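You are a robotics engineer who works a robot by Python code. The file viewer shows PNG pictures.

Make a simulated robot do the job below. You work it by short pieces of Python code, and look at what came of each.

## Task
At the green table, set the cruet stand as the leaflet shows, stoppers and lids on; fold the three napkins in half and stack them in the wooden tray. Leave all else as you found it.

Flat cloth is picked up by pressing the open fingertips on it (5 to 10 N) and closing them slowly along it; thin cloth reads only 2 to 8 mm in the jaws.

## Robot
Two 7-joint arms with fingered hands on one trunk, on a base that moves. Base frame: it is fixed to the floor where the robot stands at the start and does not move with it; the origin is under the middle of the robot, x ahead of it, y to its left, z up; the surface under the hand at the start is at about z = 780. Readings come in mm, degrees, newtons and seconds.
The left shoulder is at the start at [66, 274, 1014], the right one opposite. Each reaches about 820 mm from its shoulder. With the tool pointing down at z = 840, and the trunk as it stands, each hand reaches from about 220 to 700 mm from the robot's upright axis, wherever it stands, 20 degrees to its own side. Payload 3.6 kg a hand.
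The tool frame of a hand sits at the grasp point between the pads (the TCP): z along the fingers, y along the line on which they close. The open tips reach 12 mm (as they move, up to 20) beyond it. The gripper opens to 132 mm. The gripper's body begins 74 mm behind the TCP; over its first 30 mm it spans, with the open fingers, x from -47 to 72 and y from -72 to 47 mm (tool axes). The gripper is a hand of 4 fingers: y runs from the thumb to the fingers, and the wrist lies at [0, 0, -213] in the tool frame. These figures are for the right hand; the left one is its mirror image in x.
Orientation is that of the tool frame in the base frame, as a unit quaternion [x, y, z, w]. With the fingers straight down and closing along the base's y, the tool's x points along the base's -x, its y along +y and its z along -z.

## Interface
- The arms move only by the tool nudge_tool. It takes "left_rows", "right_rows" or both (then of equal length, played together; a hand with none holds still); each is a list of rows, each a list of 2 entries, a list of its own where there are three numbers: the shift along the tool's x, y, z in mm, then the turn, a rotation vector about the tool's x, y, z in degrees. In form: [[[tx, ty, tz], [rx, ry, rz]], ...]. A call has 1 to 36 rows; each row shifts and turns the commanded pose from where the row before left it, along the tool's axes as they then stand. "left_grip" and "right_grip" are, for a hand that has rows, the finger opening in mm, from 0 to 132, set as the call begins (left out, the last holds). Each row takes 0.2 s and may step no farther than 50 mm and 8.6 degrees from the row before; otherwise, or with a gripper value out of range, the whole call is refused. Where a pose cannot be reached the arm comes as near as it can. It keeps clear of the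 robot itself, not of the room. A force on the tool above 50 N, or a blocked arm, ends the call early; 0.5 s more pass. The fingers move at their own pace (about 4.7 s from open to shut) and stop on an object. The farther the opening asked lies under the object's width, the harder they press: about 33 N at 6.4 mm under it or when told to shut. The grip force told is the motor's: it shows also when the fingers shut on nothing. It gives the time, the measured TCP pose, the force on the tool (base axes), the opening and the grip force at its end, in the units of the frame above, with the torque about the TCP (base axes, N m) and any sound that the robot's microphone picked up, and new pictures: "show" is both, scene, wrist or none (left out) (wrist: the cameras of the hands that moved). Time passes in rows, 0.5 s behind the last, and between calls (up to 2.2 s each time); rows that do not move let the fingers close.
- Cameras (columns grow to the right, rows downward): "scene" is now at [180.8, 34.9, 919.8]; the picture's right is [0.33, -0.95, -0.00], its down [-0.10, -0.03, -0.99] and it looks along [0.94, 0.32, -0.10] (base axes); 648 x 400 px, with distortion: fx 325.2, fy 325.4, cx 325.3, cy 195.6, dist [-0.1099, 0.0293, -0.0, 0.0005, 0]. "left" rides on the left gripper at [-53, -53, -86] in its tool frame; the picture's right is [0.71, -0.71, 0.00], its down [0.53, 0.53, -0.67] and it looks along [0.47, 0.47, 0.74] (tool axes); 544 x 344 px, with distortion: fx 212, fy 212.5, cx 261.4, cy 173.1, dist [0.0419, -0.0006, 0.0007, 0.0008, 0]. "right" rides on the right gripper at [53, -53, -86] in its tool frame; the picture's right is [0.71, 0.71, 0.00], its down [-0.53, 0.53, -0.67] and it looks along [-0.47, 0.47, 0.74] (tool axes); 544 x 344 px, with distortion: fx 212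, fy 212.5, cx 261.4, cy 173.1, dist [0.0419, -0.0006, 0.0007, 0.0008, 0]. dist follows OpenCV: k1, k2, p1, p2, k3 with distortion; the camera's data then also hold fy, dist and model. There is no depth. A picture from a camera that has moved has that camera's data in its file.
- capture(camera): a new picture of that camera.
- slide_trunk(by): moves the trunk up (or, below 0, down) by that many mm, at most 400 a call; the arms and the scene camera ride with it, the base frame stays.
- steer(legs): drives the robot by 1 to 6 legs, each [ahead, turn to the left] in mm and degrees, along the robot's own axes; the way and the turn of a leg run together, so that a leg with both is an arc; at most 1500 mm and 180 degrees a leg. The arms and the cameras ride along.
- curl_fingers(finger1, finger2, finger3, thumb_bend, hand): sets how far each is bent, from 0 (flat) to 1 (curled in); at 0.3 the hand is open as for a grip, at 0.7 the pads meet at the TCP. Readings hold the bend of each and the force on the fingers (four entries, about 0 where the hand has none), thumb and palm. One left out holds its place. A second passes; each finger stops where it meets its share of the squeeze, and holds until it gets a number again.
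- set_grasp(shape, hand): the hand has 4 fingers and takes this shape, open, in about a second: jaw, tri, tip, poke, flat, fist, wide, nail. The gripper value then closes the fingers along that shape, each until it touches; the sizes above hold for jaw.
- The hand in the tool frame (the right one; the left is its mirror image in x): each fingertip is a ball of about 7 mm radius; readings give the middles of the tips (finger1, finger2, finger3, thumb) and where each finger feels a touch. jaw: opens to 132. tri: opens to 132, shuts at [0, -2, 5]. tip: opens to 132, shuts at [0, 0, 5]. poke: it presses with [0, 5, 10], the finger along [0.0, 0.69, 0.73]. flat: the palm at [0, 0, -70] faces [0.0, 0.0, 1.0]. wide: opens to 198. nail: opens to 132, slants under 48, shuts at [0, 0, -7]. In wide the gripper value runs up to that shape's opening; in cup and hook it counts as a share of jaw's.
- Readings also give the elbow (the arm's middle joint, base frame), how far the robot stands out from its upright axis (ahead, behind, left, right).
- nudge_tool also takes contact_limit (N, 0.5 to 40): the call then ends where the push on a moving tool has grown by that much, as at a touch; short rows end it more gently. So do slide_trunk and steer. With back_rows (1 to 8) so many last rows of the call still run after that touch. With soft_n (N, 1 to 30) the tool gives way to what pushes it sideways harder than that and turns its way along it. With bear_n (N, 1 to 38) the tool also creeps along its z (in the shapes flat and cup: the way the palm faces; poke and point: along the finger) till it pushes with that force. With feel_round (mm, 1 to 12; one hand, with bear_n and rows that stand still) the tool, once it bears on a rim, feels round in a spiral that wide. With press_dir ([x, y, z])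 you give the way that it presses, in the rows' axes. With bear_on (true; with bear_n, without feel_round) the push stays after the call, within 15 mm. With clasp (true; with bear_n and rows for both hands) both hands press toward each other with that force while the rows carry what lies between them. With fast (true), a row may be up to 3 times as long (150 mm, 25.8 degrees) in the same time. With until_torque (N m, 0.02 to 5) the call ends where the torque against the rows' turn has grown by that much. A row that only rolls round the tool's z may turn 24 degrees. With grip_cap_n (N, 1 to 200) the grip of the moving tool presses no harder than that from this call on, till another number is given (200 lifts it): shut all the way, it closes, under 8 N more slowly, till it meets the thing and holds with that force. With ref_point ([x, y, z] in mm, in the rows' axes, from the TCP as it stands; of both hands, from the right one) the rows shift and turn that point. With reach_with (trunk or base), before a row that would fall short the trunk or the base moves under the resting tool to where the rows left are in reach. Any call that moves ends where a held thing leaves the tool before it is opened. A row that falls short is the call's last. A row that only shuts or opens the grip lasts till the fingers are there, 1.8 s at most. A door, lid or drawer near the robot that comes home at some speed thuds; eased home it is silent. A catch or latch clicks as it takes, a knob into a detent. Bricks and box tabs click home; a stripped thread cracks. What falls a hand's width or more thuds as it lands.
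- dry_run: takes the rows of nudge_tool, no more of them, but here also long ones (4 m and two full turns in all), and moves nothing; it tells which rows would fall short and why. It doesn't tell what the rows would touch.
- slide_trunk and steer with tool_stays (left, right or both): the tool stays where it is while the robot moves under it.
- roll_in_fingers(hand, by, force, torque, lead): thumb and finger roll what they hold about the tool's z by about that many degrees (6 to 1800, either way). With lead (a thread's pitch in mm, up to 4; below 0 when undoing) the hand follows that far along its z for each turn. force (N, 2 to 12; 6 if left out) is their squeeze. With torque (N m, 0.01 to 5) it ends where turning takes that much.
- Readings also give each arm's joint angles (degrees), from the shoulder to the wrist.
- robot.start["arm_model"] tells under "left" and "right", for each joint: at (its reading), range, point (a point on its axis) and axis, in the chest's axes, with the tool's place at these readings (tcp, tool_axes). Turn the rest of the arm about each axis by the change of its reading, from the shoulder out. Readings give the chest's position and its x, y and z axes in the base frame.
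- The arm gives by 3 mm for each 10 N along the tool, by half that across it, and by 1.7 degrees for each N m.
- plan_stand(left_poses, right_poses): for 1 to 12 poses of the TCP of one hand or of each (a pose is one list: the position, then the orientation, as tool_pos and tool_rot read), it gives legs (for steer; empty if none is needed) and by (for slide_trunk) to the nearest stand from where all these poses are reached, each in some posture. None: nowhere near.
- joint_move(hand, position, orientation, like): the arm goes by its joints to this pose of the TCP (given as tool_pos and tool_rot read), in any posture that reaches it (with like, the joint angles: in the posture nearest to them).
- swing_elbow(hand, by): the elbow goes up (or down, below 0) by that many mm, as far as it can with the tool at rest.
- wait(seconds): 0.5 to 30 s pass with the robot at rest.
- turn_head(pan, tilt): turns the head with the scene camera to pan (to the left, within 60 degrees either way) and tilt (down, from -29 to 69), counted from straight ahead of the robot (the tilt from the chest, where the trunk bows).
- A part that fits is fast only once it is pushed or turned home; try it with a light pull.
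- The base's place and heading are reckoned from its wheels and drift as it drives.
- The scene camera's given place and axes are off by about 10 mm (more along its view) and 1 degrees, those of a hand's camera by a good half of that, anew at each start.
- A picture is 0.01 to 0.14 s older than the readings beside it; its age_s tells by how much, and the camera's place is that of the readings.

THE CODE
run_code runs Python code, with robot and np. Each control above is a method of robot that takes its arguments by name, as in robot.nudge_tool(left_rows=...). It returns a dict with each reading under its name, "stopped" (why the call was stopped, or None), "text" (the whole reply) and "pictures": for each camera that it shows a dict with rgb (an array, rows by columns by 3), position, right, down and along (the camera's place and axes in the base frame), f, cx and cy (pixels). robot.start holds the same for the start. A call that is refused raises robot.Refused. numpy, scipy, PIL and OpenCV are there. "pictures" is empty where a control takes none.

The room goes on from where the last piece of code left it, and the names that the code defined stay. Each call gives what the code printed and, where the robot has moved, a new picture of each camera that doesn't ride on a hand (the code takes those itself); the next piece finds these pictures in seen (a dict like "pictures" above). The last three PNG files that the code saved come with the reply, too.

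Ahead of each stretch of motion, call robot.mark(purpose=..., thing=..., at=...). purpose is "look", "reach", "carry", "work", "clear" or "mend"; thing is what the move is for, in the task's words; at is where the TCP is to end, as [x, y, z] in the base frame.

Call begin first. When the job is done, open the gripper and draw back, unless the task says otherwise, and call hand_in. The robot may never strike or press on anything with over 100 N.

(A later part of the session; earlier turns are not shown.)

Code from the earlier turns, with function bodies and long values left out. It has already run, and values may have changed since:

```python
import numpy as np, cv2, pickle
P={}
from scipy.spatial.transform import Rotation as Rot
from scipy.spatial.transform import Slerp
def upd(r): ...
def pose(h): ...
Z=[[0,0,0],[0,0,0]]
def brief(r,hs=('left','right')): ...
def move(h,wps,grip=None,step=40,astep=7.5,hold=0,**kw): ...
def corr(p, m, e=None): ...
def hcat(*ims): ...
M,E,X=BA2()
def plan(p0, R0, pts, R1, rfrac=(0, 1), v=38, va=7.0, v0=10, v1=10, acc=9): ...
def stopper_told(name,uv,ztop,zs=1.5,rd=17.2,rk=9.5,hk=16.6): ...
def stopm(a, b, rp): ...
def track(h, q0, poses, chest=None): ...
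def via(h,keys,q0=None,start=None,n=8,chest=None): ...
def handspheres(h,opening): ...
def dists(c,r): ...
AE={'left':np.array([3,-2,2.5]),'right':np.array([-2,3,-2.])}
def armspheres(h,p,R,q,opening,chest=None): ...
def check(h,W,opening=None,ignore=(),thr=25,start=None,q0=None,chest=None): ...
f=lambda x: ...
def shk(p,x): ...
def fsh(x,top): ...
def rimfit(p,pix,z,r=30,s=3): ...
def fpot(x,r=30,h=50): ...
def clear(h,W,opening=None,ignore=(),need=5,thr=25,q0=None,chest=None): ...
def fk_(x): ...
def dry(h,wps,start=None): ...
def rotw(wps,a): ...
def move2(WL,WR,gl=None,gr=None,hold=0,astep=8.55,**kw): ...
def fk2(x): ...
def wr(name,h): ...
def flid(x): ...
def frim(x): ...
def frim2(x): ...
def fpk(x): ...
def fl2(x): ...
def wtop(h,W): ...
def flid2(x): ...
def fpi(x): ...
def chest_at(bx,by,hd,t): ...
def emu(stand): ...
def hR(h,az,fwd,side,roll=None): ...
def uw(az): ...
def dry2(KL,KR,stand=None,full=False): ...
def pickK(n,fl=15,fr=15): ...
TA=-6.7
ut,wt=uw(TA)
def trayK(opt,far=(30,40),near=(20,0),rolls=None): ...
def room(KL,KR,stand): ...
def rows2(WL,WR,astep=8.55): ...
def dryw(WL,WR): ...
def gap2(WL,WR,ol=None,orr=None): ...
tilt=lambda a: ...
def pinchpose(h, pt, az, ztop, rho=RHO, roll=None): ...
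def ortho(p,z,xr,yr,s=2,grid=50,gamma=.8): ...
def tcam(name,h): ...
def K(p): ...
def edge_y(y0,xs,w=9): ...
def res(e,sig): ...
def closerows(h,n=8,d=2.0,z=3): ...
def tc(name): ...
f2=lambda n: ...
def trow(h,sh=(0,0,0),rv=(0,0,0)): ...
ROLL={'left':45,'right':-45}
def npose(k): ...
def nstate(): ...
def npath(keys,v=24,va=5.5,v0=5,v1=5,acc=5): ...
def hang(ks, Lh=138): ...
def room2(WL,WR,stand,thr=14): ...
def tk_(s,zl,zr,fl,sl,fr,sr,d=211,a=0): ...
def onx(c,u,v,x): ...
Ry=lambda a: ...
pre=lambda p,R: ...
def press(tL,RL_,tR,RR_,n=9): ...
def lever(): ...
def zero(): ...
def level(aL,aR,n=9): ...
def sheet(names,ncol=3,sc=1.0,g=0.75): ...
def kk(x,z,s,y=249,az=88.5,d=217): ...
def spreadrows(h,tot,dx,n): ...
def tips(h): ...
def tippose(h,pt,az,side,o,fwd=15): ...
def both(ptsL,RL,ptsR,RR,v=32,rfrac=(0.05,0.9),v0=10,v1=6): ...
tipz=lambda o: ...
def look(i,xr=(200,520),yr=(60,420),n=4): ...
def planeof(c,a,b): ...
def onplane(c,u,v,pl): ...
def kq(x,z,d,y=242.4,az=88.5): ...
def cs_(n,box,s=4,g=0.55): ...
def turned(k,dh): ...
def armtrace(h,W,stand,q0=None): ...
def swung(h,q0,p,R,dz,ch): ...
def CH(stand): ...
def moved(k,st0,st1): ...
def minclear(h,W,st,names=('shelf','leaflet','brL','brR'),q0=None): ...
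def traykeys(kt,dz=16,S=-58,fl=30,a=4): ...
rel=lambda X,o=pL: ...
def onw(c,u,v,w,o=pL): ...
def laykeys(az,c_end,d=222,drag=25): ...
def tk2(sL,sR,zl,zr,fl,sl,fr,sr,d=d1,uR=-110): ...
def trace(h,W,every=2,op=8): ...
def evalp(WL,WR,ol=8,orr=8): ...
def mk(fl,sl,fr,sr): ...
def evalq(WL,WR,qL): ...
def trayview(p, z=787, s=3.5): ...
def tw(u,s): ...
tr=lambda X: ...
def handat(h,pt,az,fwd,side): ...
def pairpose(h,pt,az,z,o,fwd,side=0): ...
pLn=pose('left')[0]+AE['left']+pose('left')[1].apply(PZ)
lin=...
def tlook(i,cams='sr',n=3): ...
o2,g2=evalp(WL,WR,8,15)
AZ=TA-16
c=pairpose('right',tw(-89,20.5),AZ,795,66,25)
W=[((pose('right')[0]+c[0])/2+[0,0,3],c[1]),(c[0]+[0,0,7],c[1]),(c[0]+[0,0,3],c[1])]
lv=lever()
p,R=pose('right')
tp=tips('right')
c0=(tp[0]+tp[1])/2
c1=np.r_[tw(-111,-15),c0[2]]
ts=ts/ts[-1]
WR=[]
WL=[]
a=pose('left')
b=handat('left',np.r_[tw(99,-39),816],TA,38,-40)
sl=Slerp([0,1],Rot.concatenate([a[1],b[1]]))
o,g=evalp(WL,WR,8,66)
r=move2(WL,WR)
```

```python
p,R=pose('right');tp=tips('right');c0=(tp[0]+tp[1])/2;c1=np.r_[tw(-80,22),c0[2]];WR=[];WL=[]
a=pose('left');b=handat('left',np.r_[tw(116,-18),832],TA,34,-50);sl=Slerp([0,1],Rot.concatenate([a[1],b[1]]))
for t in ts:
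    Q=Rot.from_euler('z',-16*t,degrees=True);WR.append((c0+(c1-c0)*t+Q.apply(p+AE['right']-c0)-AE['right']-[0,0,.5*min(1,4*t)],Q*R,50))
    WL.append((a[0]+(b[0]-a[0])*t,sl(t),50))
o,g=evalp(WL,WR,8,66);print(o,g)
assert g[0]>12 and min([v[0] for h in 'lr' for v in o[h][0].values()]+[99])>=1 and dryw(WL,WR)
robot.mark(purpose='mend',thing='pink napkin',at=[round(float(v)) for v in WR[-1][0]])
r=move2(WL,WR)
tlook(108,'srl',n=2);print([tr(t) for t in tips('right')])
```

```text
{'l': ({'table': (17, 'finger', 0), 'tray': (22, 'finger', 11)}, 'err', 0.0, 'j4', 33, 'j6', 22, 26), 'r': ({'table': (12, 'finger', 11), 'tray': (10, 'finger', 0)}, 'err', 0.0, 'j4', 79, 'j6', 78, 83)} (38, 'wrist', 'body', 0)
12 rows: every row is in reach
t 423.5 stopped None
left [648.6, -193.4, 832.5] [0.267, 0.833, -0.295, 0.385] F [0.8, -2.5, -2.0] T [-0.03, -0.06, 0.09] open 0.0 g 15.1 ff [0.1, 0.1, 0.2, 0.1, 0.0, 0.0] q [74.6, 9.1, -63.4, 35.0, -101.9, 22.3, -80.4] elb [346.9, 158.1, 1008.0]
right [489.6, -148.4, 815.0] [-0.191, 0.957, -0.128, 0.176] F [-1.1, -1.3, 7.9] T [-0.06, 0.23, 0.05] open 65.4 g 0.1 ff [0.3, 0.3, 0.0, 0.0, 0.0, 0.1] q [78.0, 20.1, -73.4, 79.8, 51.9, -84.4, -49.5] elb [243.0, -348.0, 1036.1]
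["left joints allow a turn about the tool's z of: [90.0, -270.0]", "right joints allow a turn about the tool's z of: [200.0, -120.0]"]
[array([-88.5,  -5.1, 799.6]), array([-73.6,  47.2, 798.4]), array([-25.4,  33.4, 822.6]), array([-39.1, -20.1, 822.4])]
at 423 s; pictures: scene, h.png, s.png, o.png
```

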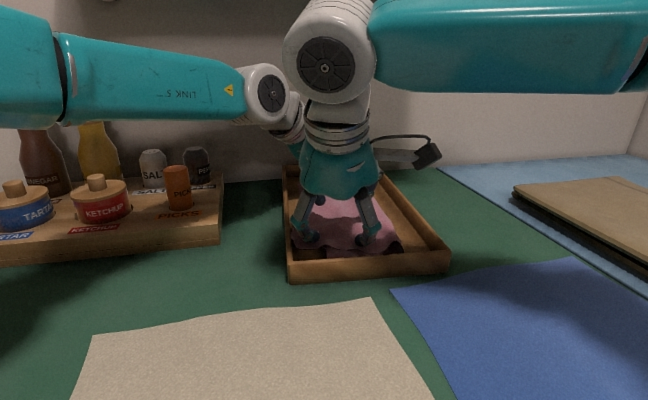

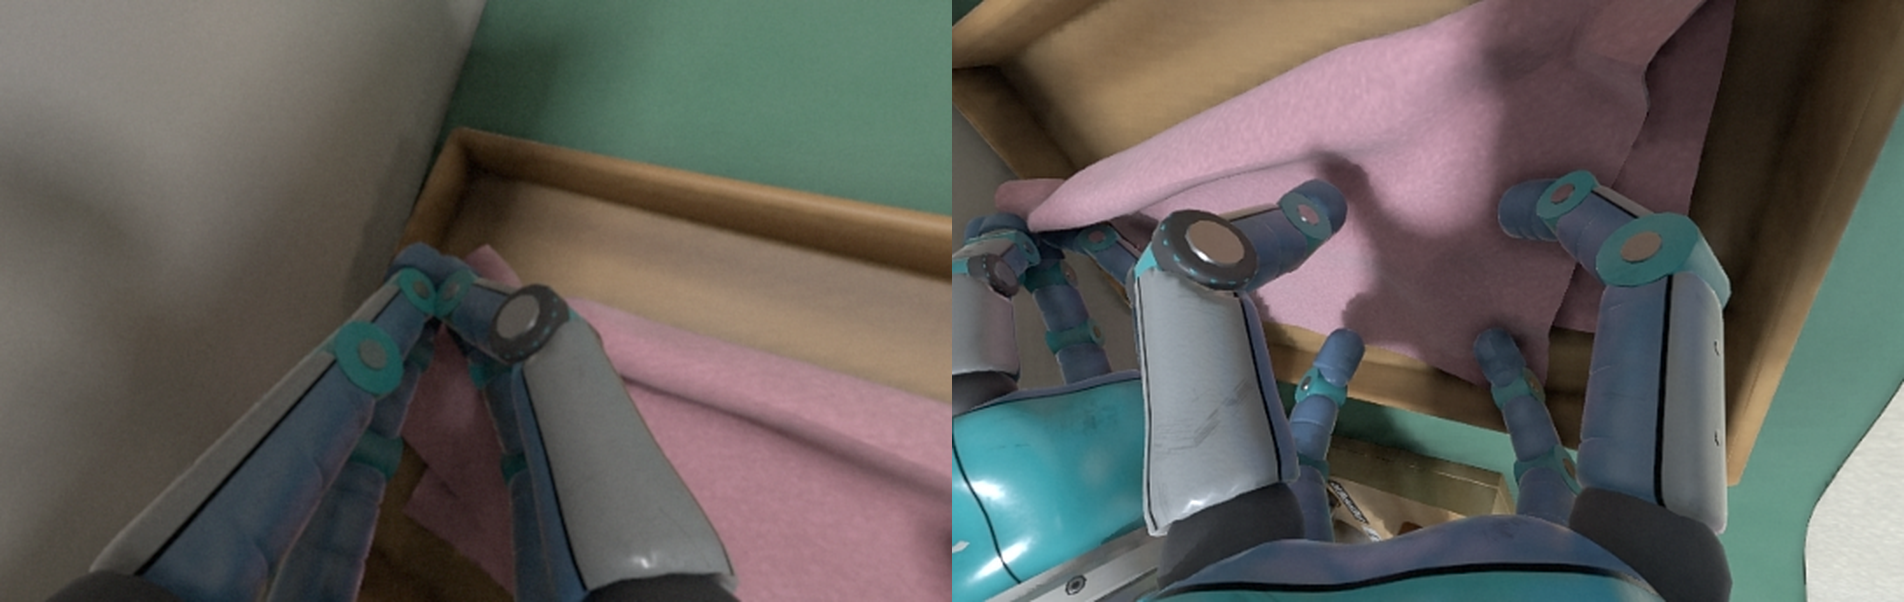

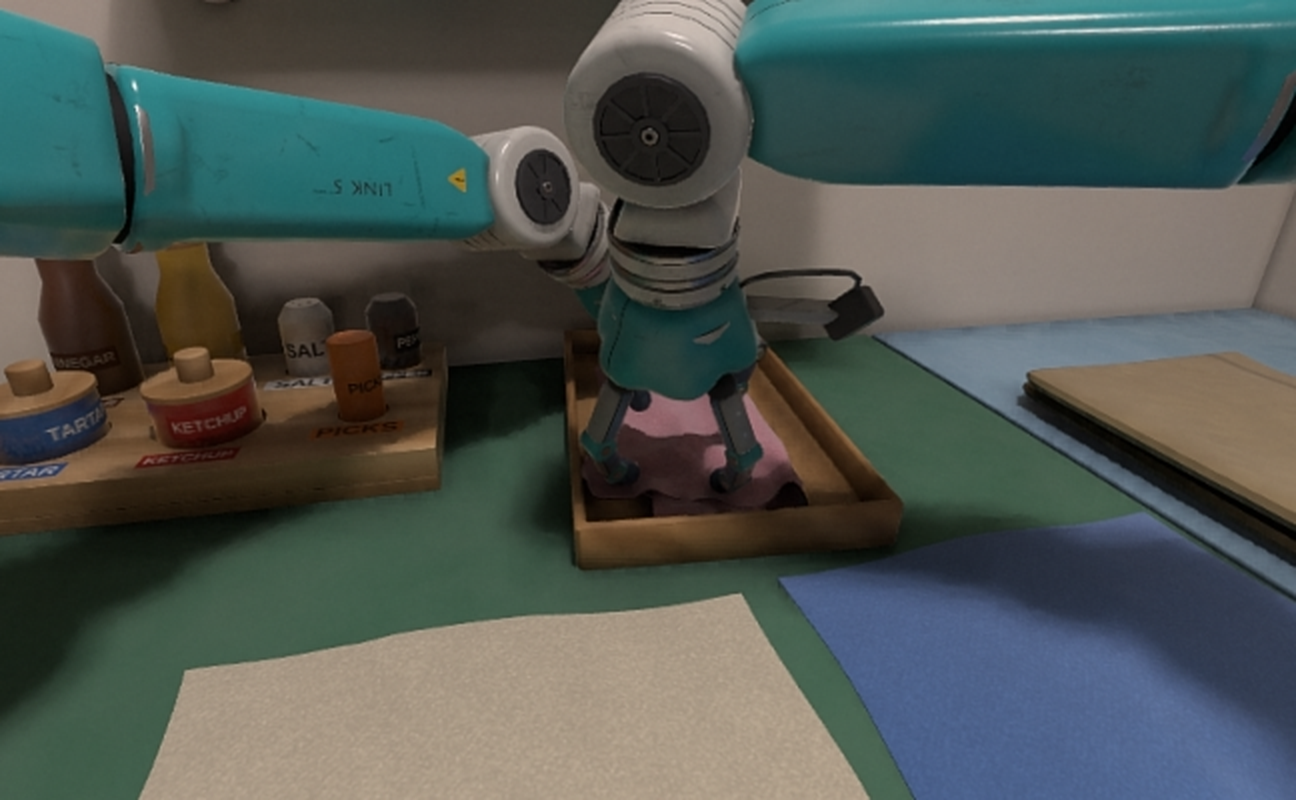

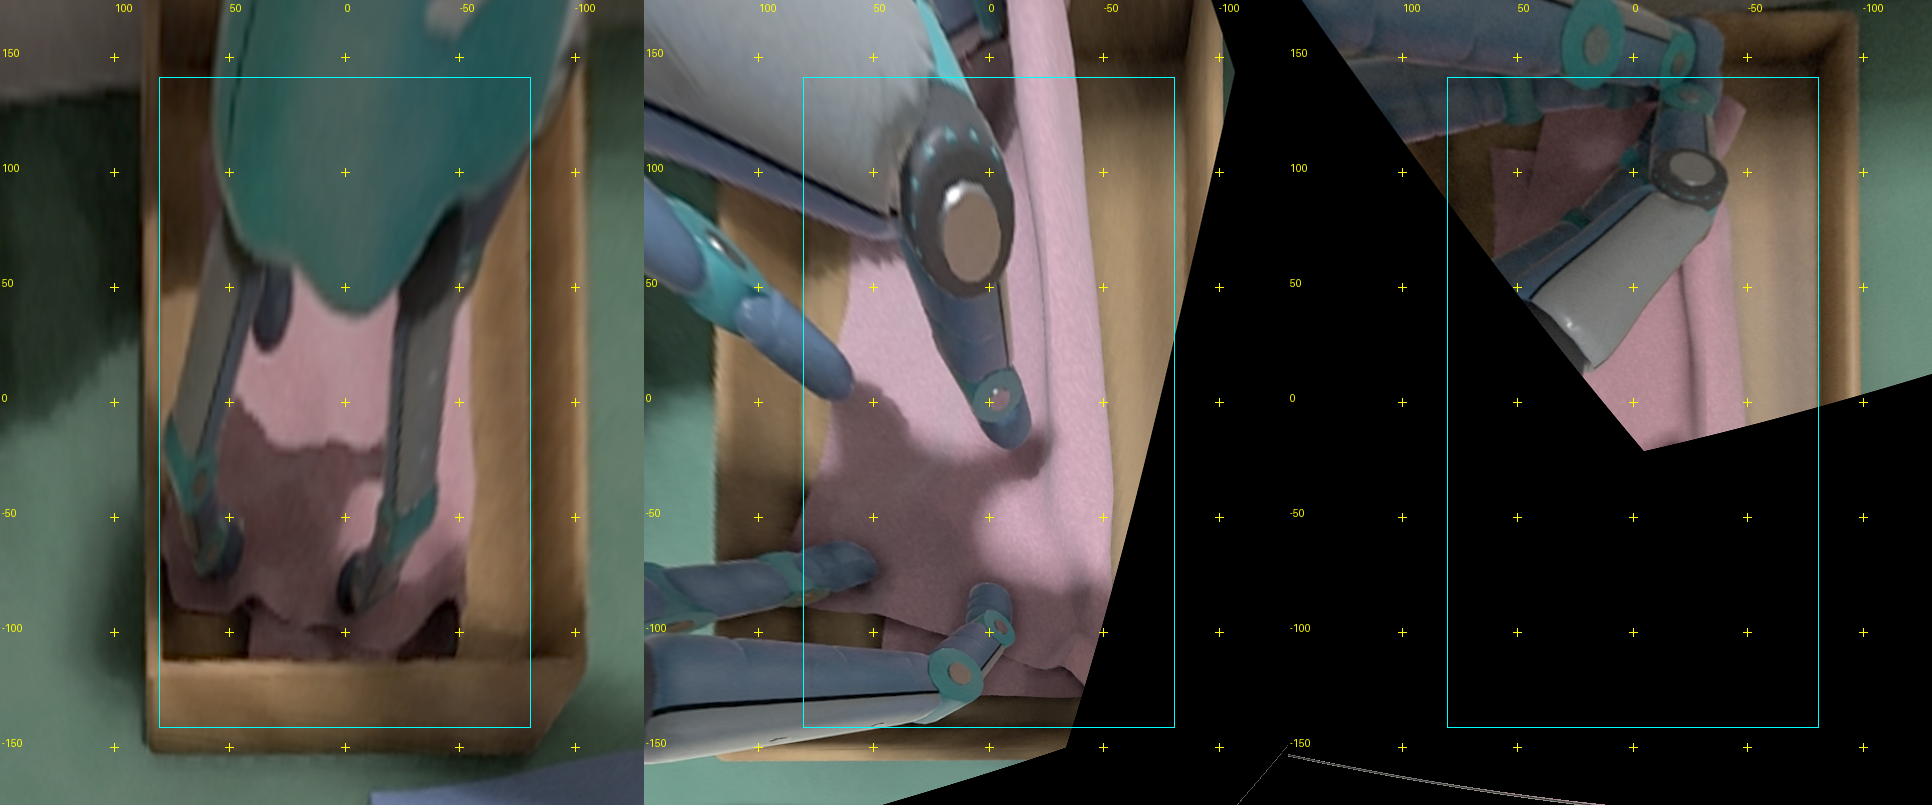

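```python
def tipat(h,i,pt,az,fwd,side,o):
    R=hR(h,az,fwd,side,ROLL[h]);rho=o/2+7;sx=1 if h=='right' else -1;t=np.array([[sx*rho,0,5],[0,rho,5],[-sx*rho,0,5],[0,-rho,5]][i])
    return np.array(pt,float)-R.apply(t)-AE[h],R
p,R=pose('right');a=pose('left');sh=-12*wt
c=tipat('right',1,np.r_[tw(-76,61),796.5],TA-16,25,-7,66)
s_=Slerp([0,1],Rot.concatenate([R,c[1]]))
WR=[(p+sh*t,R,50) for t in(.15,.45,.8,1)]+[(p+sh+[0,0,7],R,50),(p+sh*.6+(c[0]-p)*.3+[0,0,14],s_(.35),50),(p+(c[0]-p)*.75+[0,0,15],s_(.8),50),(c[0]+[0,0,12],c[1],50),(c[0]+[0,0,6],c[1],50)]
WL=[(a[0]+sh*t,a[1],50) for t in(.15,.45,.8,1,1,1,1,1,1)]
o,g=evalp(WL+[WL[-1]],WR+[(*c,50)],8,66);print(o,g)
assert g[0]>12 and min([v[0] for h in 'lr' for v in o[h][0].values()]+[99])>=1 and dryw(WL,WR)
robot.mark(purpose='mend',thing='pink napkin',at=[round(float(v)) for v in c[0]])
r=move2(WL,WR)
tlook(109,'srl',n=2);print([tr(t) for t in tips('right')])
```

```text
{'l': ({'tray': (22, 'finger', 9)}, 'err', 0.0, 'j4', 27, 'j6', 22, 22), 'r': ({'table': (10, 'finger', 9), 'tray': (0, 'finger', 9)}, 'err', 0.0, 'j4', 72, 'j6', 83, 89)} (21, 'wrist', 'body', 7)
Traceback (most recent call last):
  File "code224", line 10, in <module>
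    assert g[0]>12 and min([v[0] for h in 'lr' for v in o[h][0].values()]+[99])>=1 and dryw(WL,WR)
           ^^^^^^^^^^^^^^^^^^^^^^^^^^^^^^^^^^^^^^^^^^^^^^^^^^^^^^^^^^^^^^^^^^^^^^^^^^^^^^^^^^^^^^^
AssertionError
at 423 s; pictures: none, as the robot has not moved
```

```python
sh=-14*wt
c=tipat('right',1,np.r_[tw(-76,59),796.5],TA+4,22,-7,66)
s_=Slerp([0,1],Rot.concatenate([R,c[1]]))
WR=[(p+sh*t,R,50) for t in(.15,.45,.8,1)]+[(p+sh+[0,0,7],R,50),(p+sh*.7+(c[0]-p)*.2+[0,0,14],s_(.25),50),(p+sh*.3+(c[0]-p)*.55+[0,0,17],s_(.55),50),(p+(c[0]-p)*.85+[0,0,16],s_(.85),50),(c[0]+[0,0,12],c[1],50),(c[0]+[0,0,6],c[1],50)]
WL=[(a[0]+sh*t,a[1],50) for t in(.15,.45,.8,1,1,1,1,1,1,1)]
o,g=evalp(WL+[WL[-1]],WR+[(*c,50)],8,66);print(o,g)
assert g[0]>12 and min([v[0] for h in 'lr' for v in o[h][0].values()]+[99])>=3 and dryw(WL,WR)
robot.mark(purpose='mend',thing='pink napkin',at=[round(float(v)) for v in c[0]])
r=move2(WL,WR)
tlook(109,'srl',n=2);print([tr(t) for t in tips('right')])
```

```text
{'l': ({'tray': (22, 'finger', 10)}, 'err', 0.0, 'j4', 26, 'j6', 22, 22), 'r': ({'table': (10, 'finger', 10), 'tray': (6, 'finger', 10)}, 'err', 0.0, 'j4', 73, 'j6', 79, 84)} (18, 'wrist', 'body', 7)
10 rows: every row is in reach
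t 426.0 stopped None
left [647.1, -207.0, 832.0] [0.267, 0.833, -0.294, 0.385] F [0.8, -2.6, -2.3] T [-0.05, -0.07, 0.1] open 0.0 g 14.7 ff [0.0, 0.1, 0.0, 0.1, 0.1, 0.1] q [75.9, 5.2, -61.8, 29.0, -98.7, 22.1, -85.5] elb [338.9, 137.0, 1011.2]
right [501.4, -129.8, 817.0] [-0.365, 0.91, -0.13, 0.151] F [0.3, 0.4, -0.1] T [-0.07, 0.02, 0.0] open 65.7 g 0.0 ff [0.0, 0.0, 0.0, 0.0, 0.1, 0.0] q [80.9, 18.1, -75.0, 74.7, 56.9, -80.1, -71.7] elb [249.0, -332.9, 1047.9]
["left joints allow a turn about the tool's z of: [80.0, -270.0]", "right joints allow a turn about the tool's z of: [190.0, -70.0]"]
[array([-71.5,   2.6, 805.8]), array([-75. ,  58.3, 799. ]), array([-23.9,  64. , 820.4]), array([-18.6,   9.3, 825.6])]
at 426 s; pictures: scene, h.png, s.png, o.png
```

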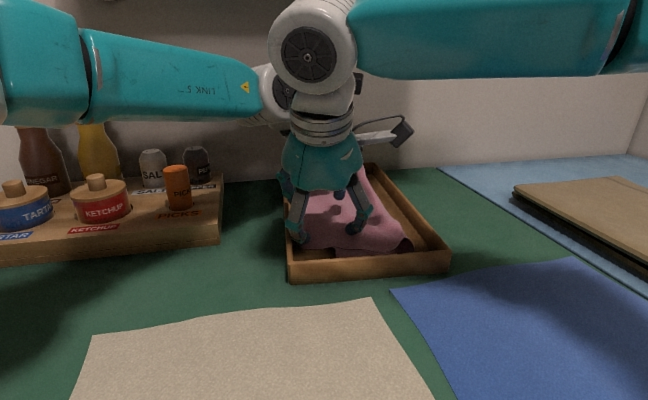

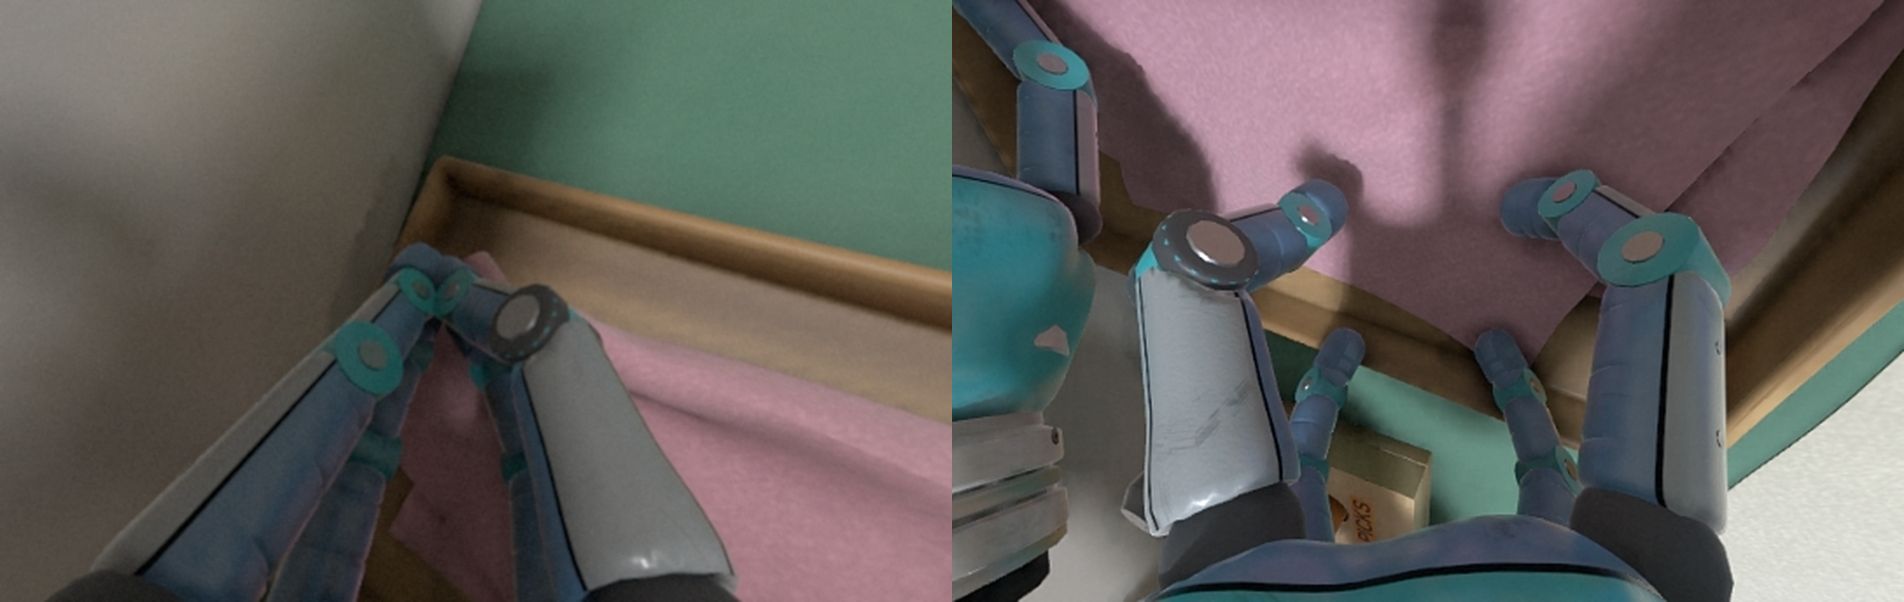

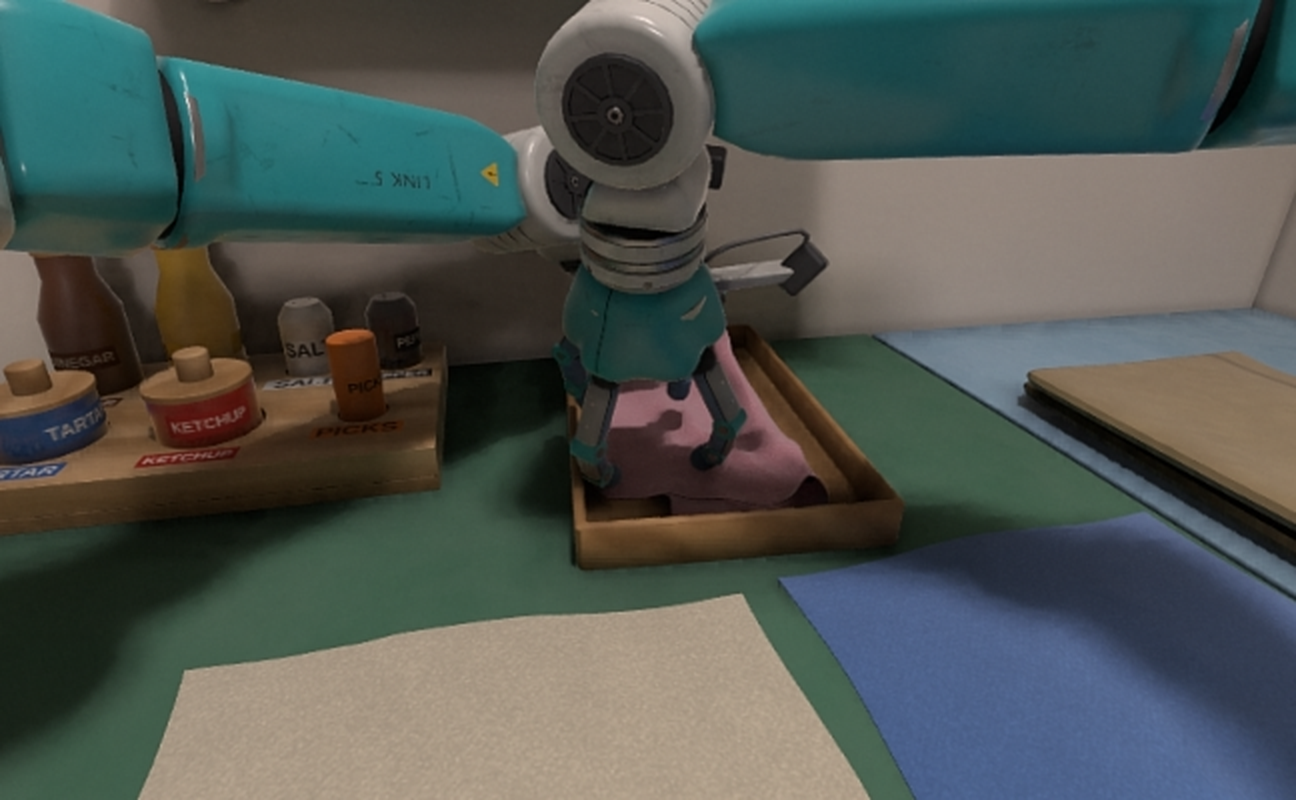

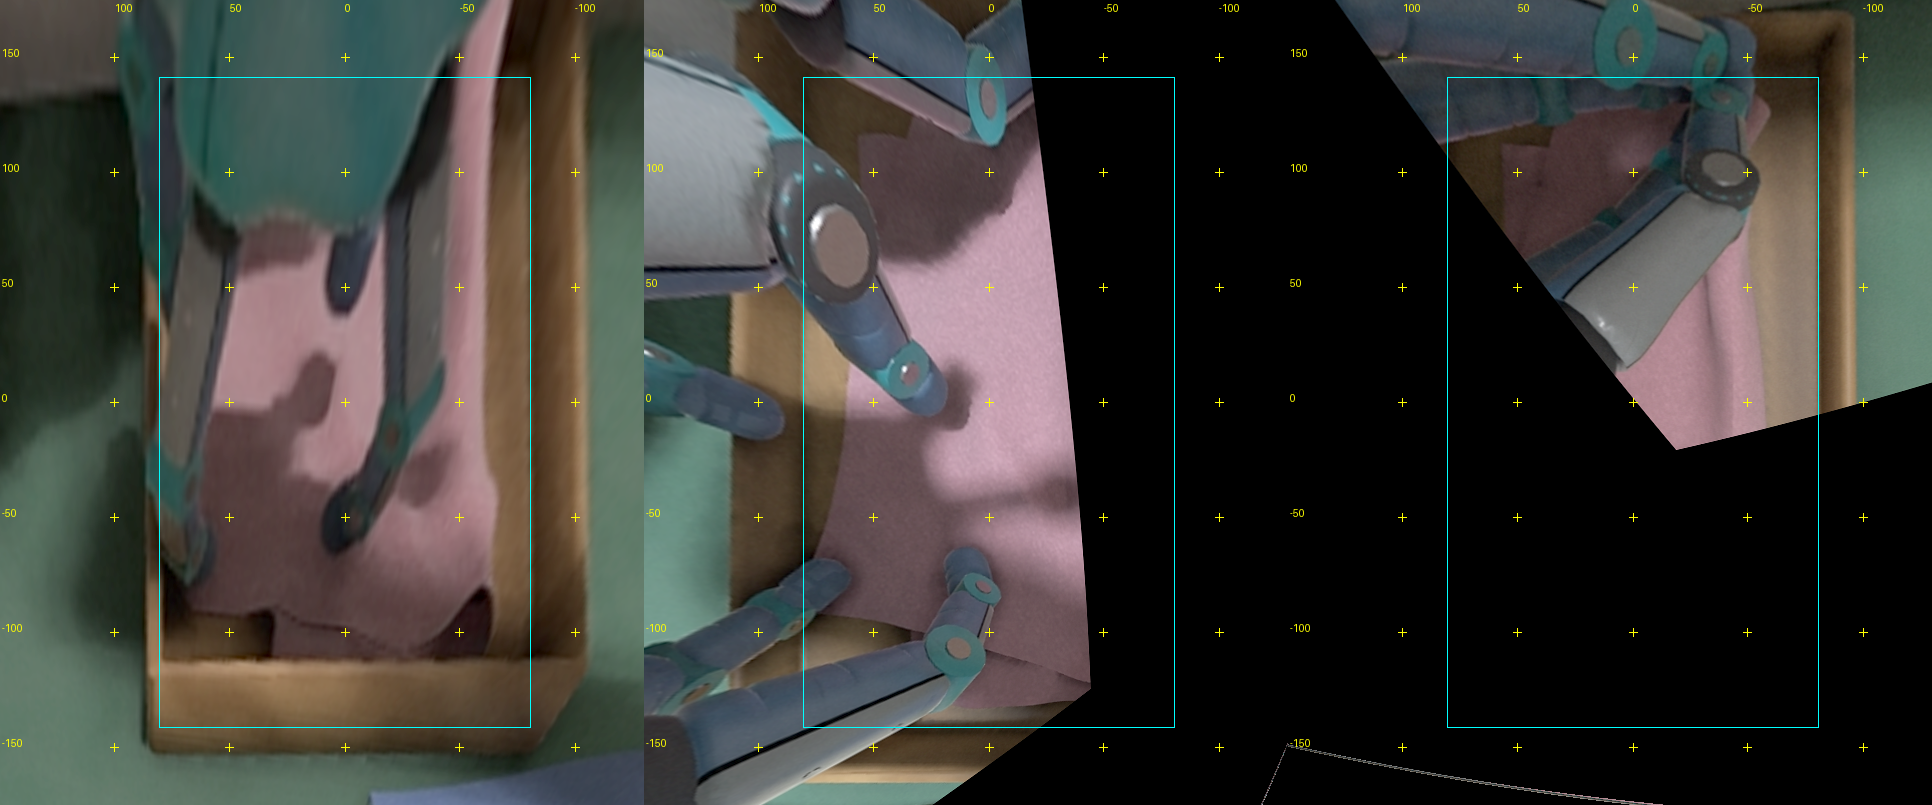

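```python
robot.mark(purpose='work',thing='pink napkin',at=[459,-156,813])
r=upd(robot.nudge_tool(right_rows=[Z]*5,bear_n=5));brief(r,['right'])
p,R=pose('right');c0=tips('right')[1];c1=np.r_[tw(-114,27),c0[2]];print(tr(c0));WR=[];WL=[]
a=pose('left');b=handat('left',np.r_[tw(102,-28),816],TA,37,-42);sl=Slerp([0,1],Rot.concatenate([a[1],b[1]]))
for t in ts:
    d=c1-c0;WR.append((p+ut*(d@ut)*t+wt*(d@wt)*t**1.25,R,50))
    WL.append((a[0]+(b[0]-a[0])*[t,t,t**1.4],sl(t),50))
o,g=evalp(WL,WR,8,66);print(o,g)
assert g[0]>12 and min([v[0] for h in 'lr' for v in o[h][0].values()]+[99])>=1 and dryw(WL,WR)
r=move2(WL,WR)
tlook(110,'srl',n=2);print([tr(t) for t in tips('right')])
```

```text
t 427.4 stopped None
right [503.1, -129.8, 815.7] [-0.365, 0.91, -0.127, 0.152] F [-0.7, 0.5, 5.0] T [0.05, 0.11, 0.02] open 65.4 g 0.1 ff [0.0, 0.3, 0.1, 0.1, 0.0, 0.0] q [80.7, 17.9, -74.8, 73.9, 57.0, -79.6, -72.3] elb [248.8, -331.8, 1047.1]
["right joints allow a turn about the tool's z of: [200.0, -70.0]"]
[-72.6  58.  798.8]
{'l': ({'table': (17, 'finger', 11)}, 'err', 0.0, 'j4', 27, 'j6', 22, 25), 'r': ({'table': (12, 'finger', 11), 'tray': (5, 'finger', 11)}, 'err', 0.0, 'j4', 74, 'j6', 79, 82)} (22, 'wrist', 'body', 0)
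12 rows: every row is in reach
t 430.3 stopped None
left [632.9, -201.9, 816.9] [0.285, 0.845, -0.229, 0.39] F [1.3, -2.2, -2.0] T [-0.01, -0.01, 0.05] open 0.0 g 14.1 ff [0.0, 0.0, 0.0, 0.0, 0.1, 0.1] q [76.6, 8.2, -71.8, 38.6, -120.3, 25.0, -58.2] elb [345.8, 149.0, 1013.0]
right [458.9, -155.0, 816.6] [-0.364, 0.91, -0.126, 0.152] F [1.0, 1.5, 6.6] T [0.21, 0.14, -0.04] open 65.5 g 0.1 ff [0.0, 1.7, 0.1, 0.0, 0.0, 0.1] q [77.8, 26.2, -75.1, 90.1, 55.4, -83.1, -65.6] elb [234.9, -379.0, 1044.0]
["left joints allow a turn about the tool's z of: [130.0, -230.0]", "right joints allow a turn about the tool's z of: [210.0, -90.0]"]
[array([-110.9,  -27.3,  805.2]), array([-114.1,   28.8,  797.7]), array([-63.2,  34. , 820.1]), array([-57.9, -20.7, 824.9])]
at 431 s; pictures: scene, h.png, s.png, o.png
```

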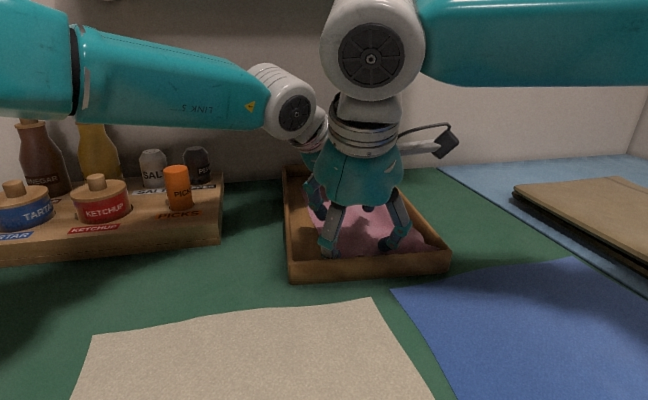

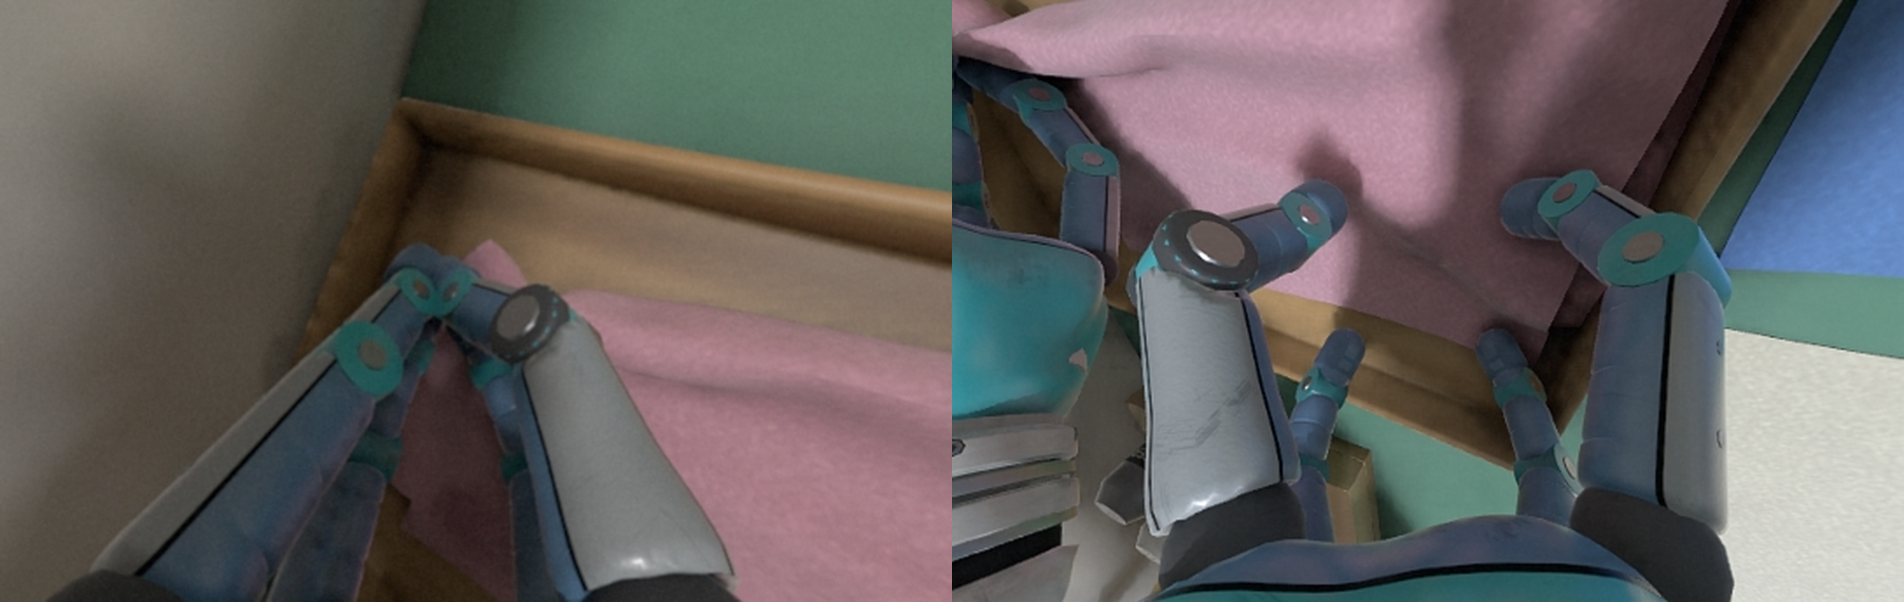

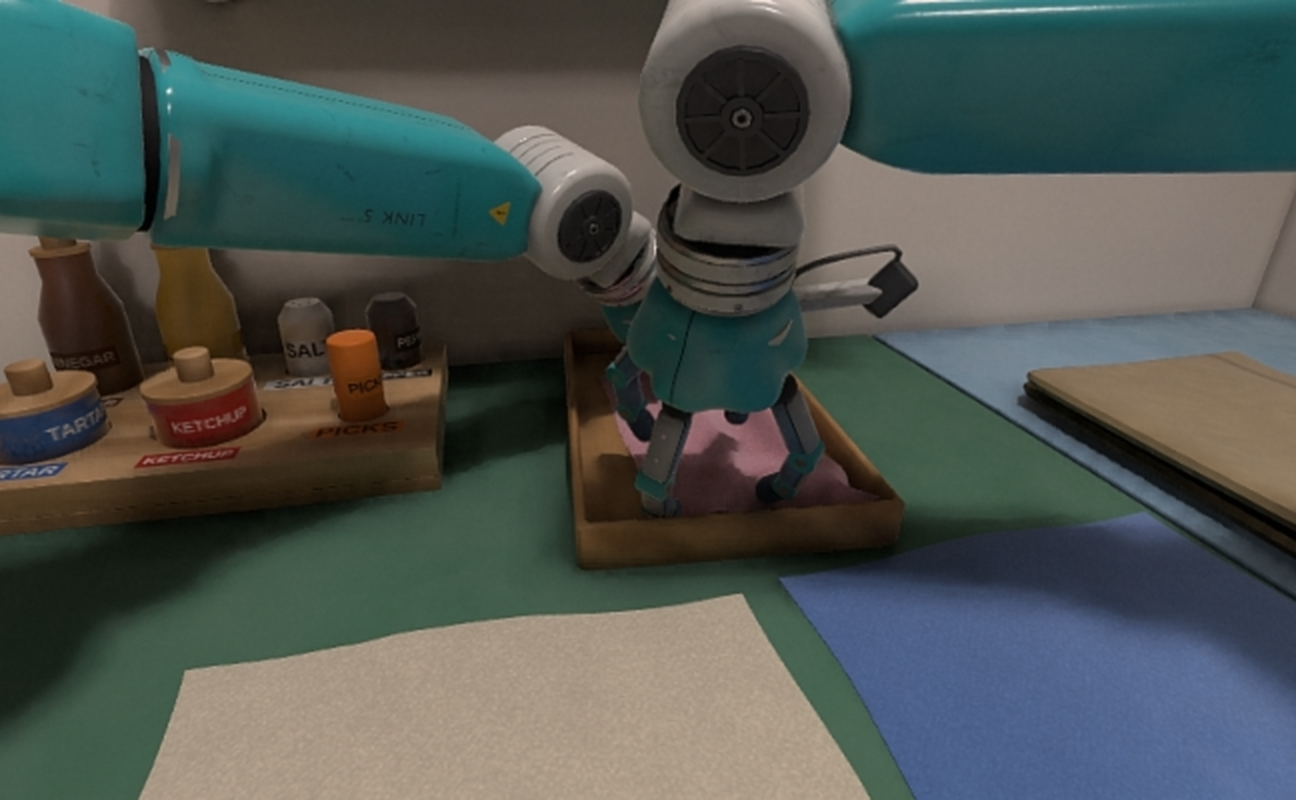

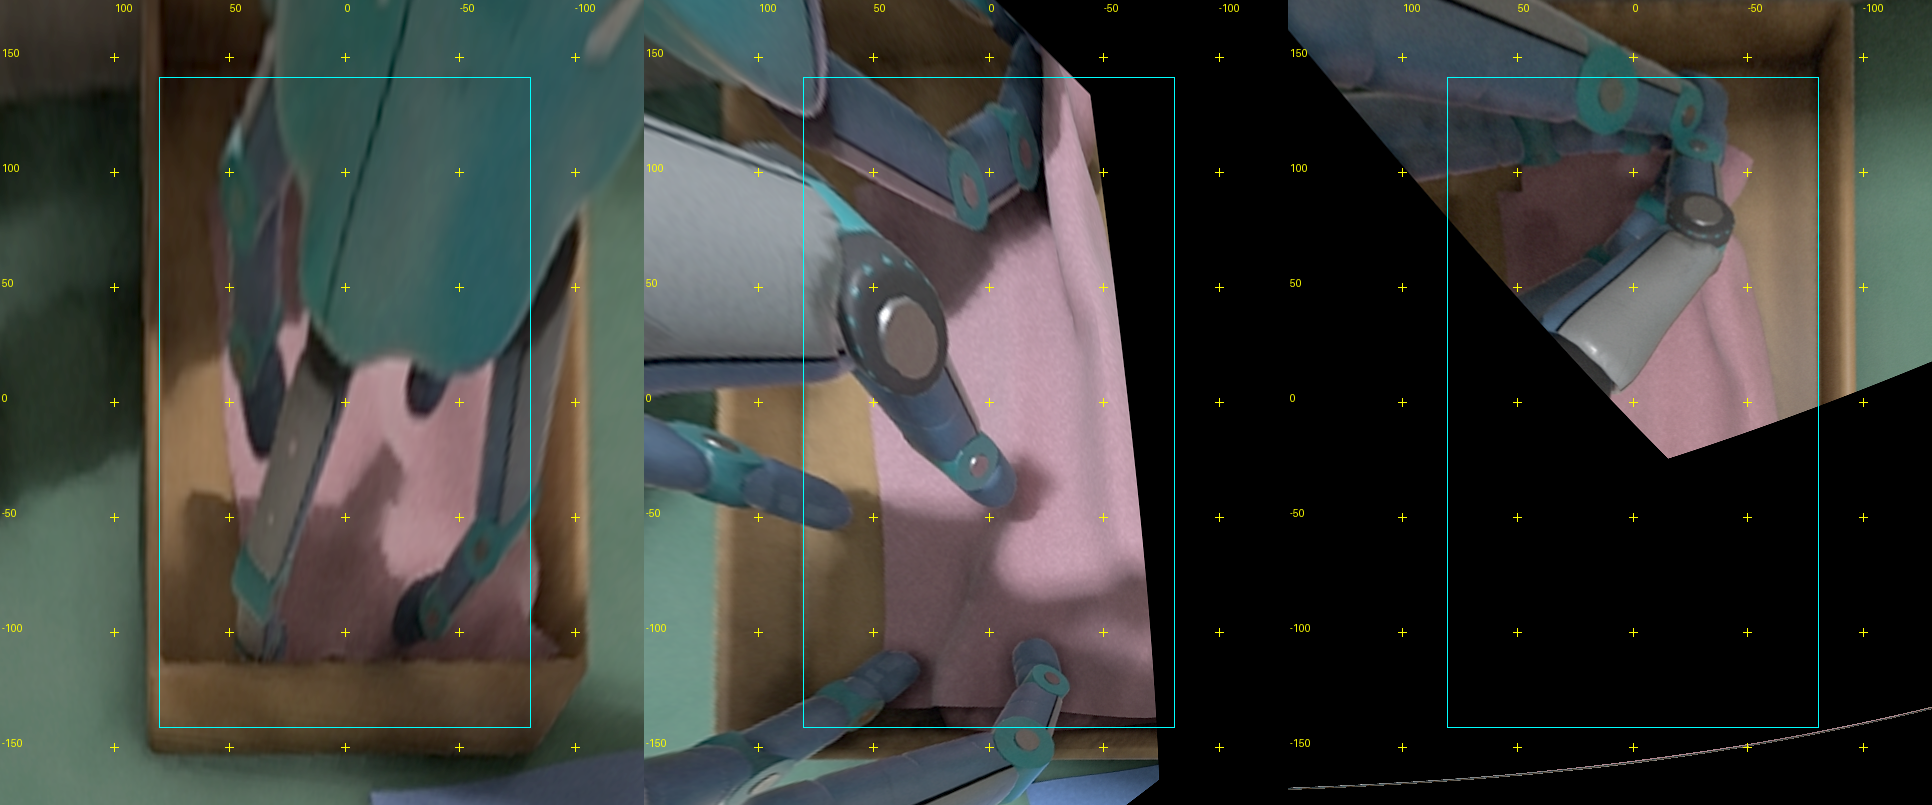

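```python
robot.mark(purpose='clear',thing='pink napkin',at=[560,-80,900])
r=upd(robot.nudge_tool(left_rows=[Z]*3,left_grip=16));brief(r,['left'])
pl,Rl=pose('left');pr,Rr=pose('right');zl=Rl.apply([0,0,1])
RL2=hR('left',TA+25,34,-35,45);RR2=hR('right',TA+30,15,0,-45)
WL,WR=both([pl-zl*22+[0,0,6],pl-zl*70+[-5,5,14],np.array([535,-75,900.])],RL2,[pr+[1,0,20],pr+[-25,-12,55],np.array([380,-215,890.])],RR2,v=22,rfrac=(.25,1),v0=5,v1=8)
o,g=evalp(WL,WR,30,66);print(len(WL),o,g)
assert g[0]>12 and min([v[0] for h in 'lr' for v in o[h][0].values()]+[99])>=4 and dryw(WL,WR)
r=move2(WL,WR,gl=40)
tlook(111,'sl',n=3)
```

```text
t 431.9 stopped None
left [632.9, -201.9, 816.9] [0.285, 0.845, -0.229, 0.39] F [1.4, -2.4, -1.8] T [0.03, 0.01, 0.06] open 16.6 g 0.0 ff [0.0, 0.0, 0.0, 0.1, 0.0, 0.0] q [76.6, 8.2, -71.8, 38.6, -120.3, 25.0, -58.2] elb [345.8, 149.0, 1013.0]
["left joints allow a turn about the tool's z of: [130.0, -230.0]"]
11 {'l': ({'table': (13, 'finger', 0)}, 'err', 0.0, 'j4', 40, 'j6', 25, 78), 'r': ({'table': (16, 'finger', 0), 'tray': (7, 'finger', 0)}, 'err', 0.0, 'j4', 89, 'j6', 81, 85)} (34, 'wrist', 'body', 1)
11 rows: every row is in reach
t 434.6 stopped None
left [535.0, -75.8, 900.5] [0.123, 0.908, -0.097, 0.389] F [2.1, -1.6, -1.5] T [0.09, 0.07, 0.08] open 41.1 g 0.1 ff [0.0, 0.1, 0.0, 0.0, 0.1, 0.0] q [74.1, 31.6, -67.3, 99.9, -148.2, 78.9, -8.5] elb [378.1, 271.0, 1037.9]
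right [379.9, -215.3, 887.5] [-0.558, 0.82, -0.029, 0.127] F [0.3, 0.0, -0.2] T [-0.03, 0.03, 0.03] open 65.8 g 0.1 ff [0.0, 0.0, 0.1, 0.0, 0.0, 0.0] q [76.0, 49.0, -65.6, 112.5, 75.6, -81.8, -93.0] elb [179.1, -482.9, 1084.1]
["left joints allow a turn about the tool's z of: [230.0, -200.0]", "right joints allow a turn about the tool's z of: [280.0, -80.0]"]
at 435 s; pictures: scene, h.png, s.png, o.png
```

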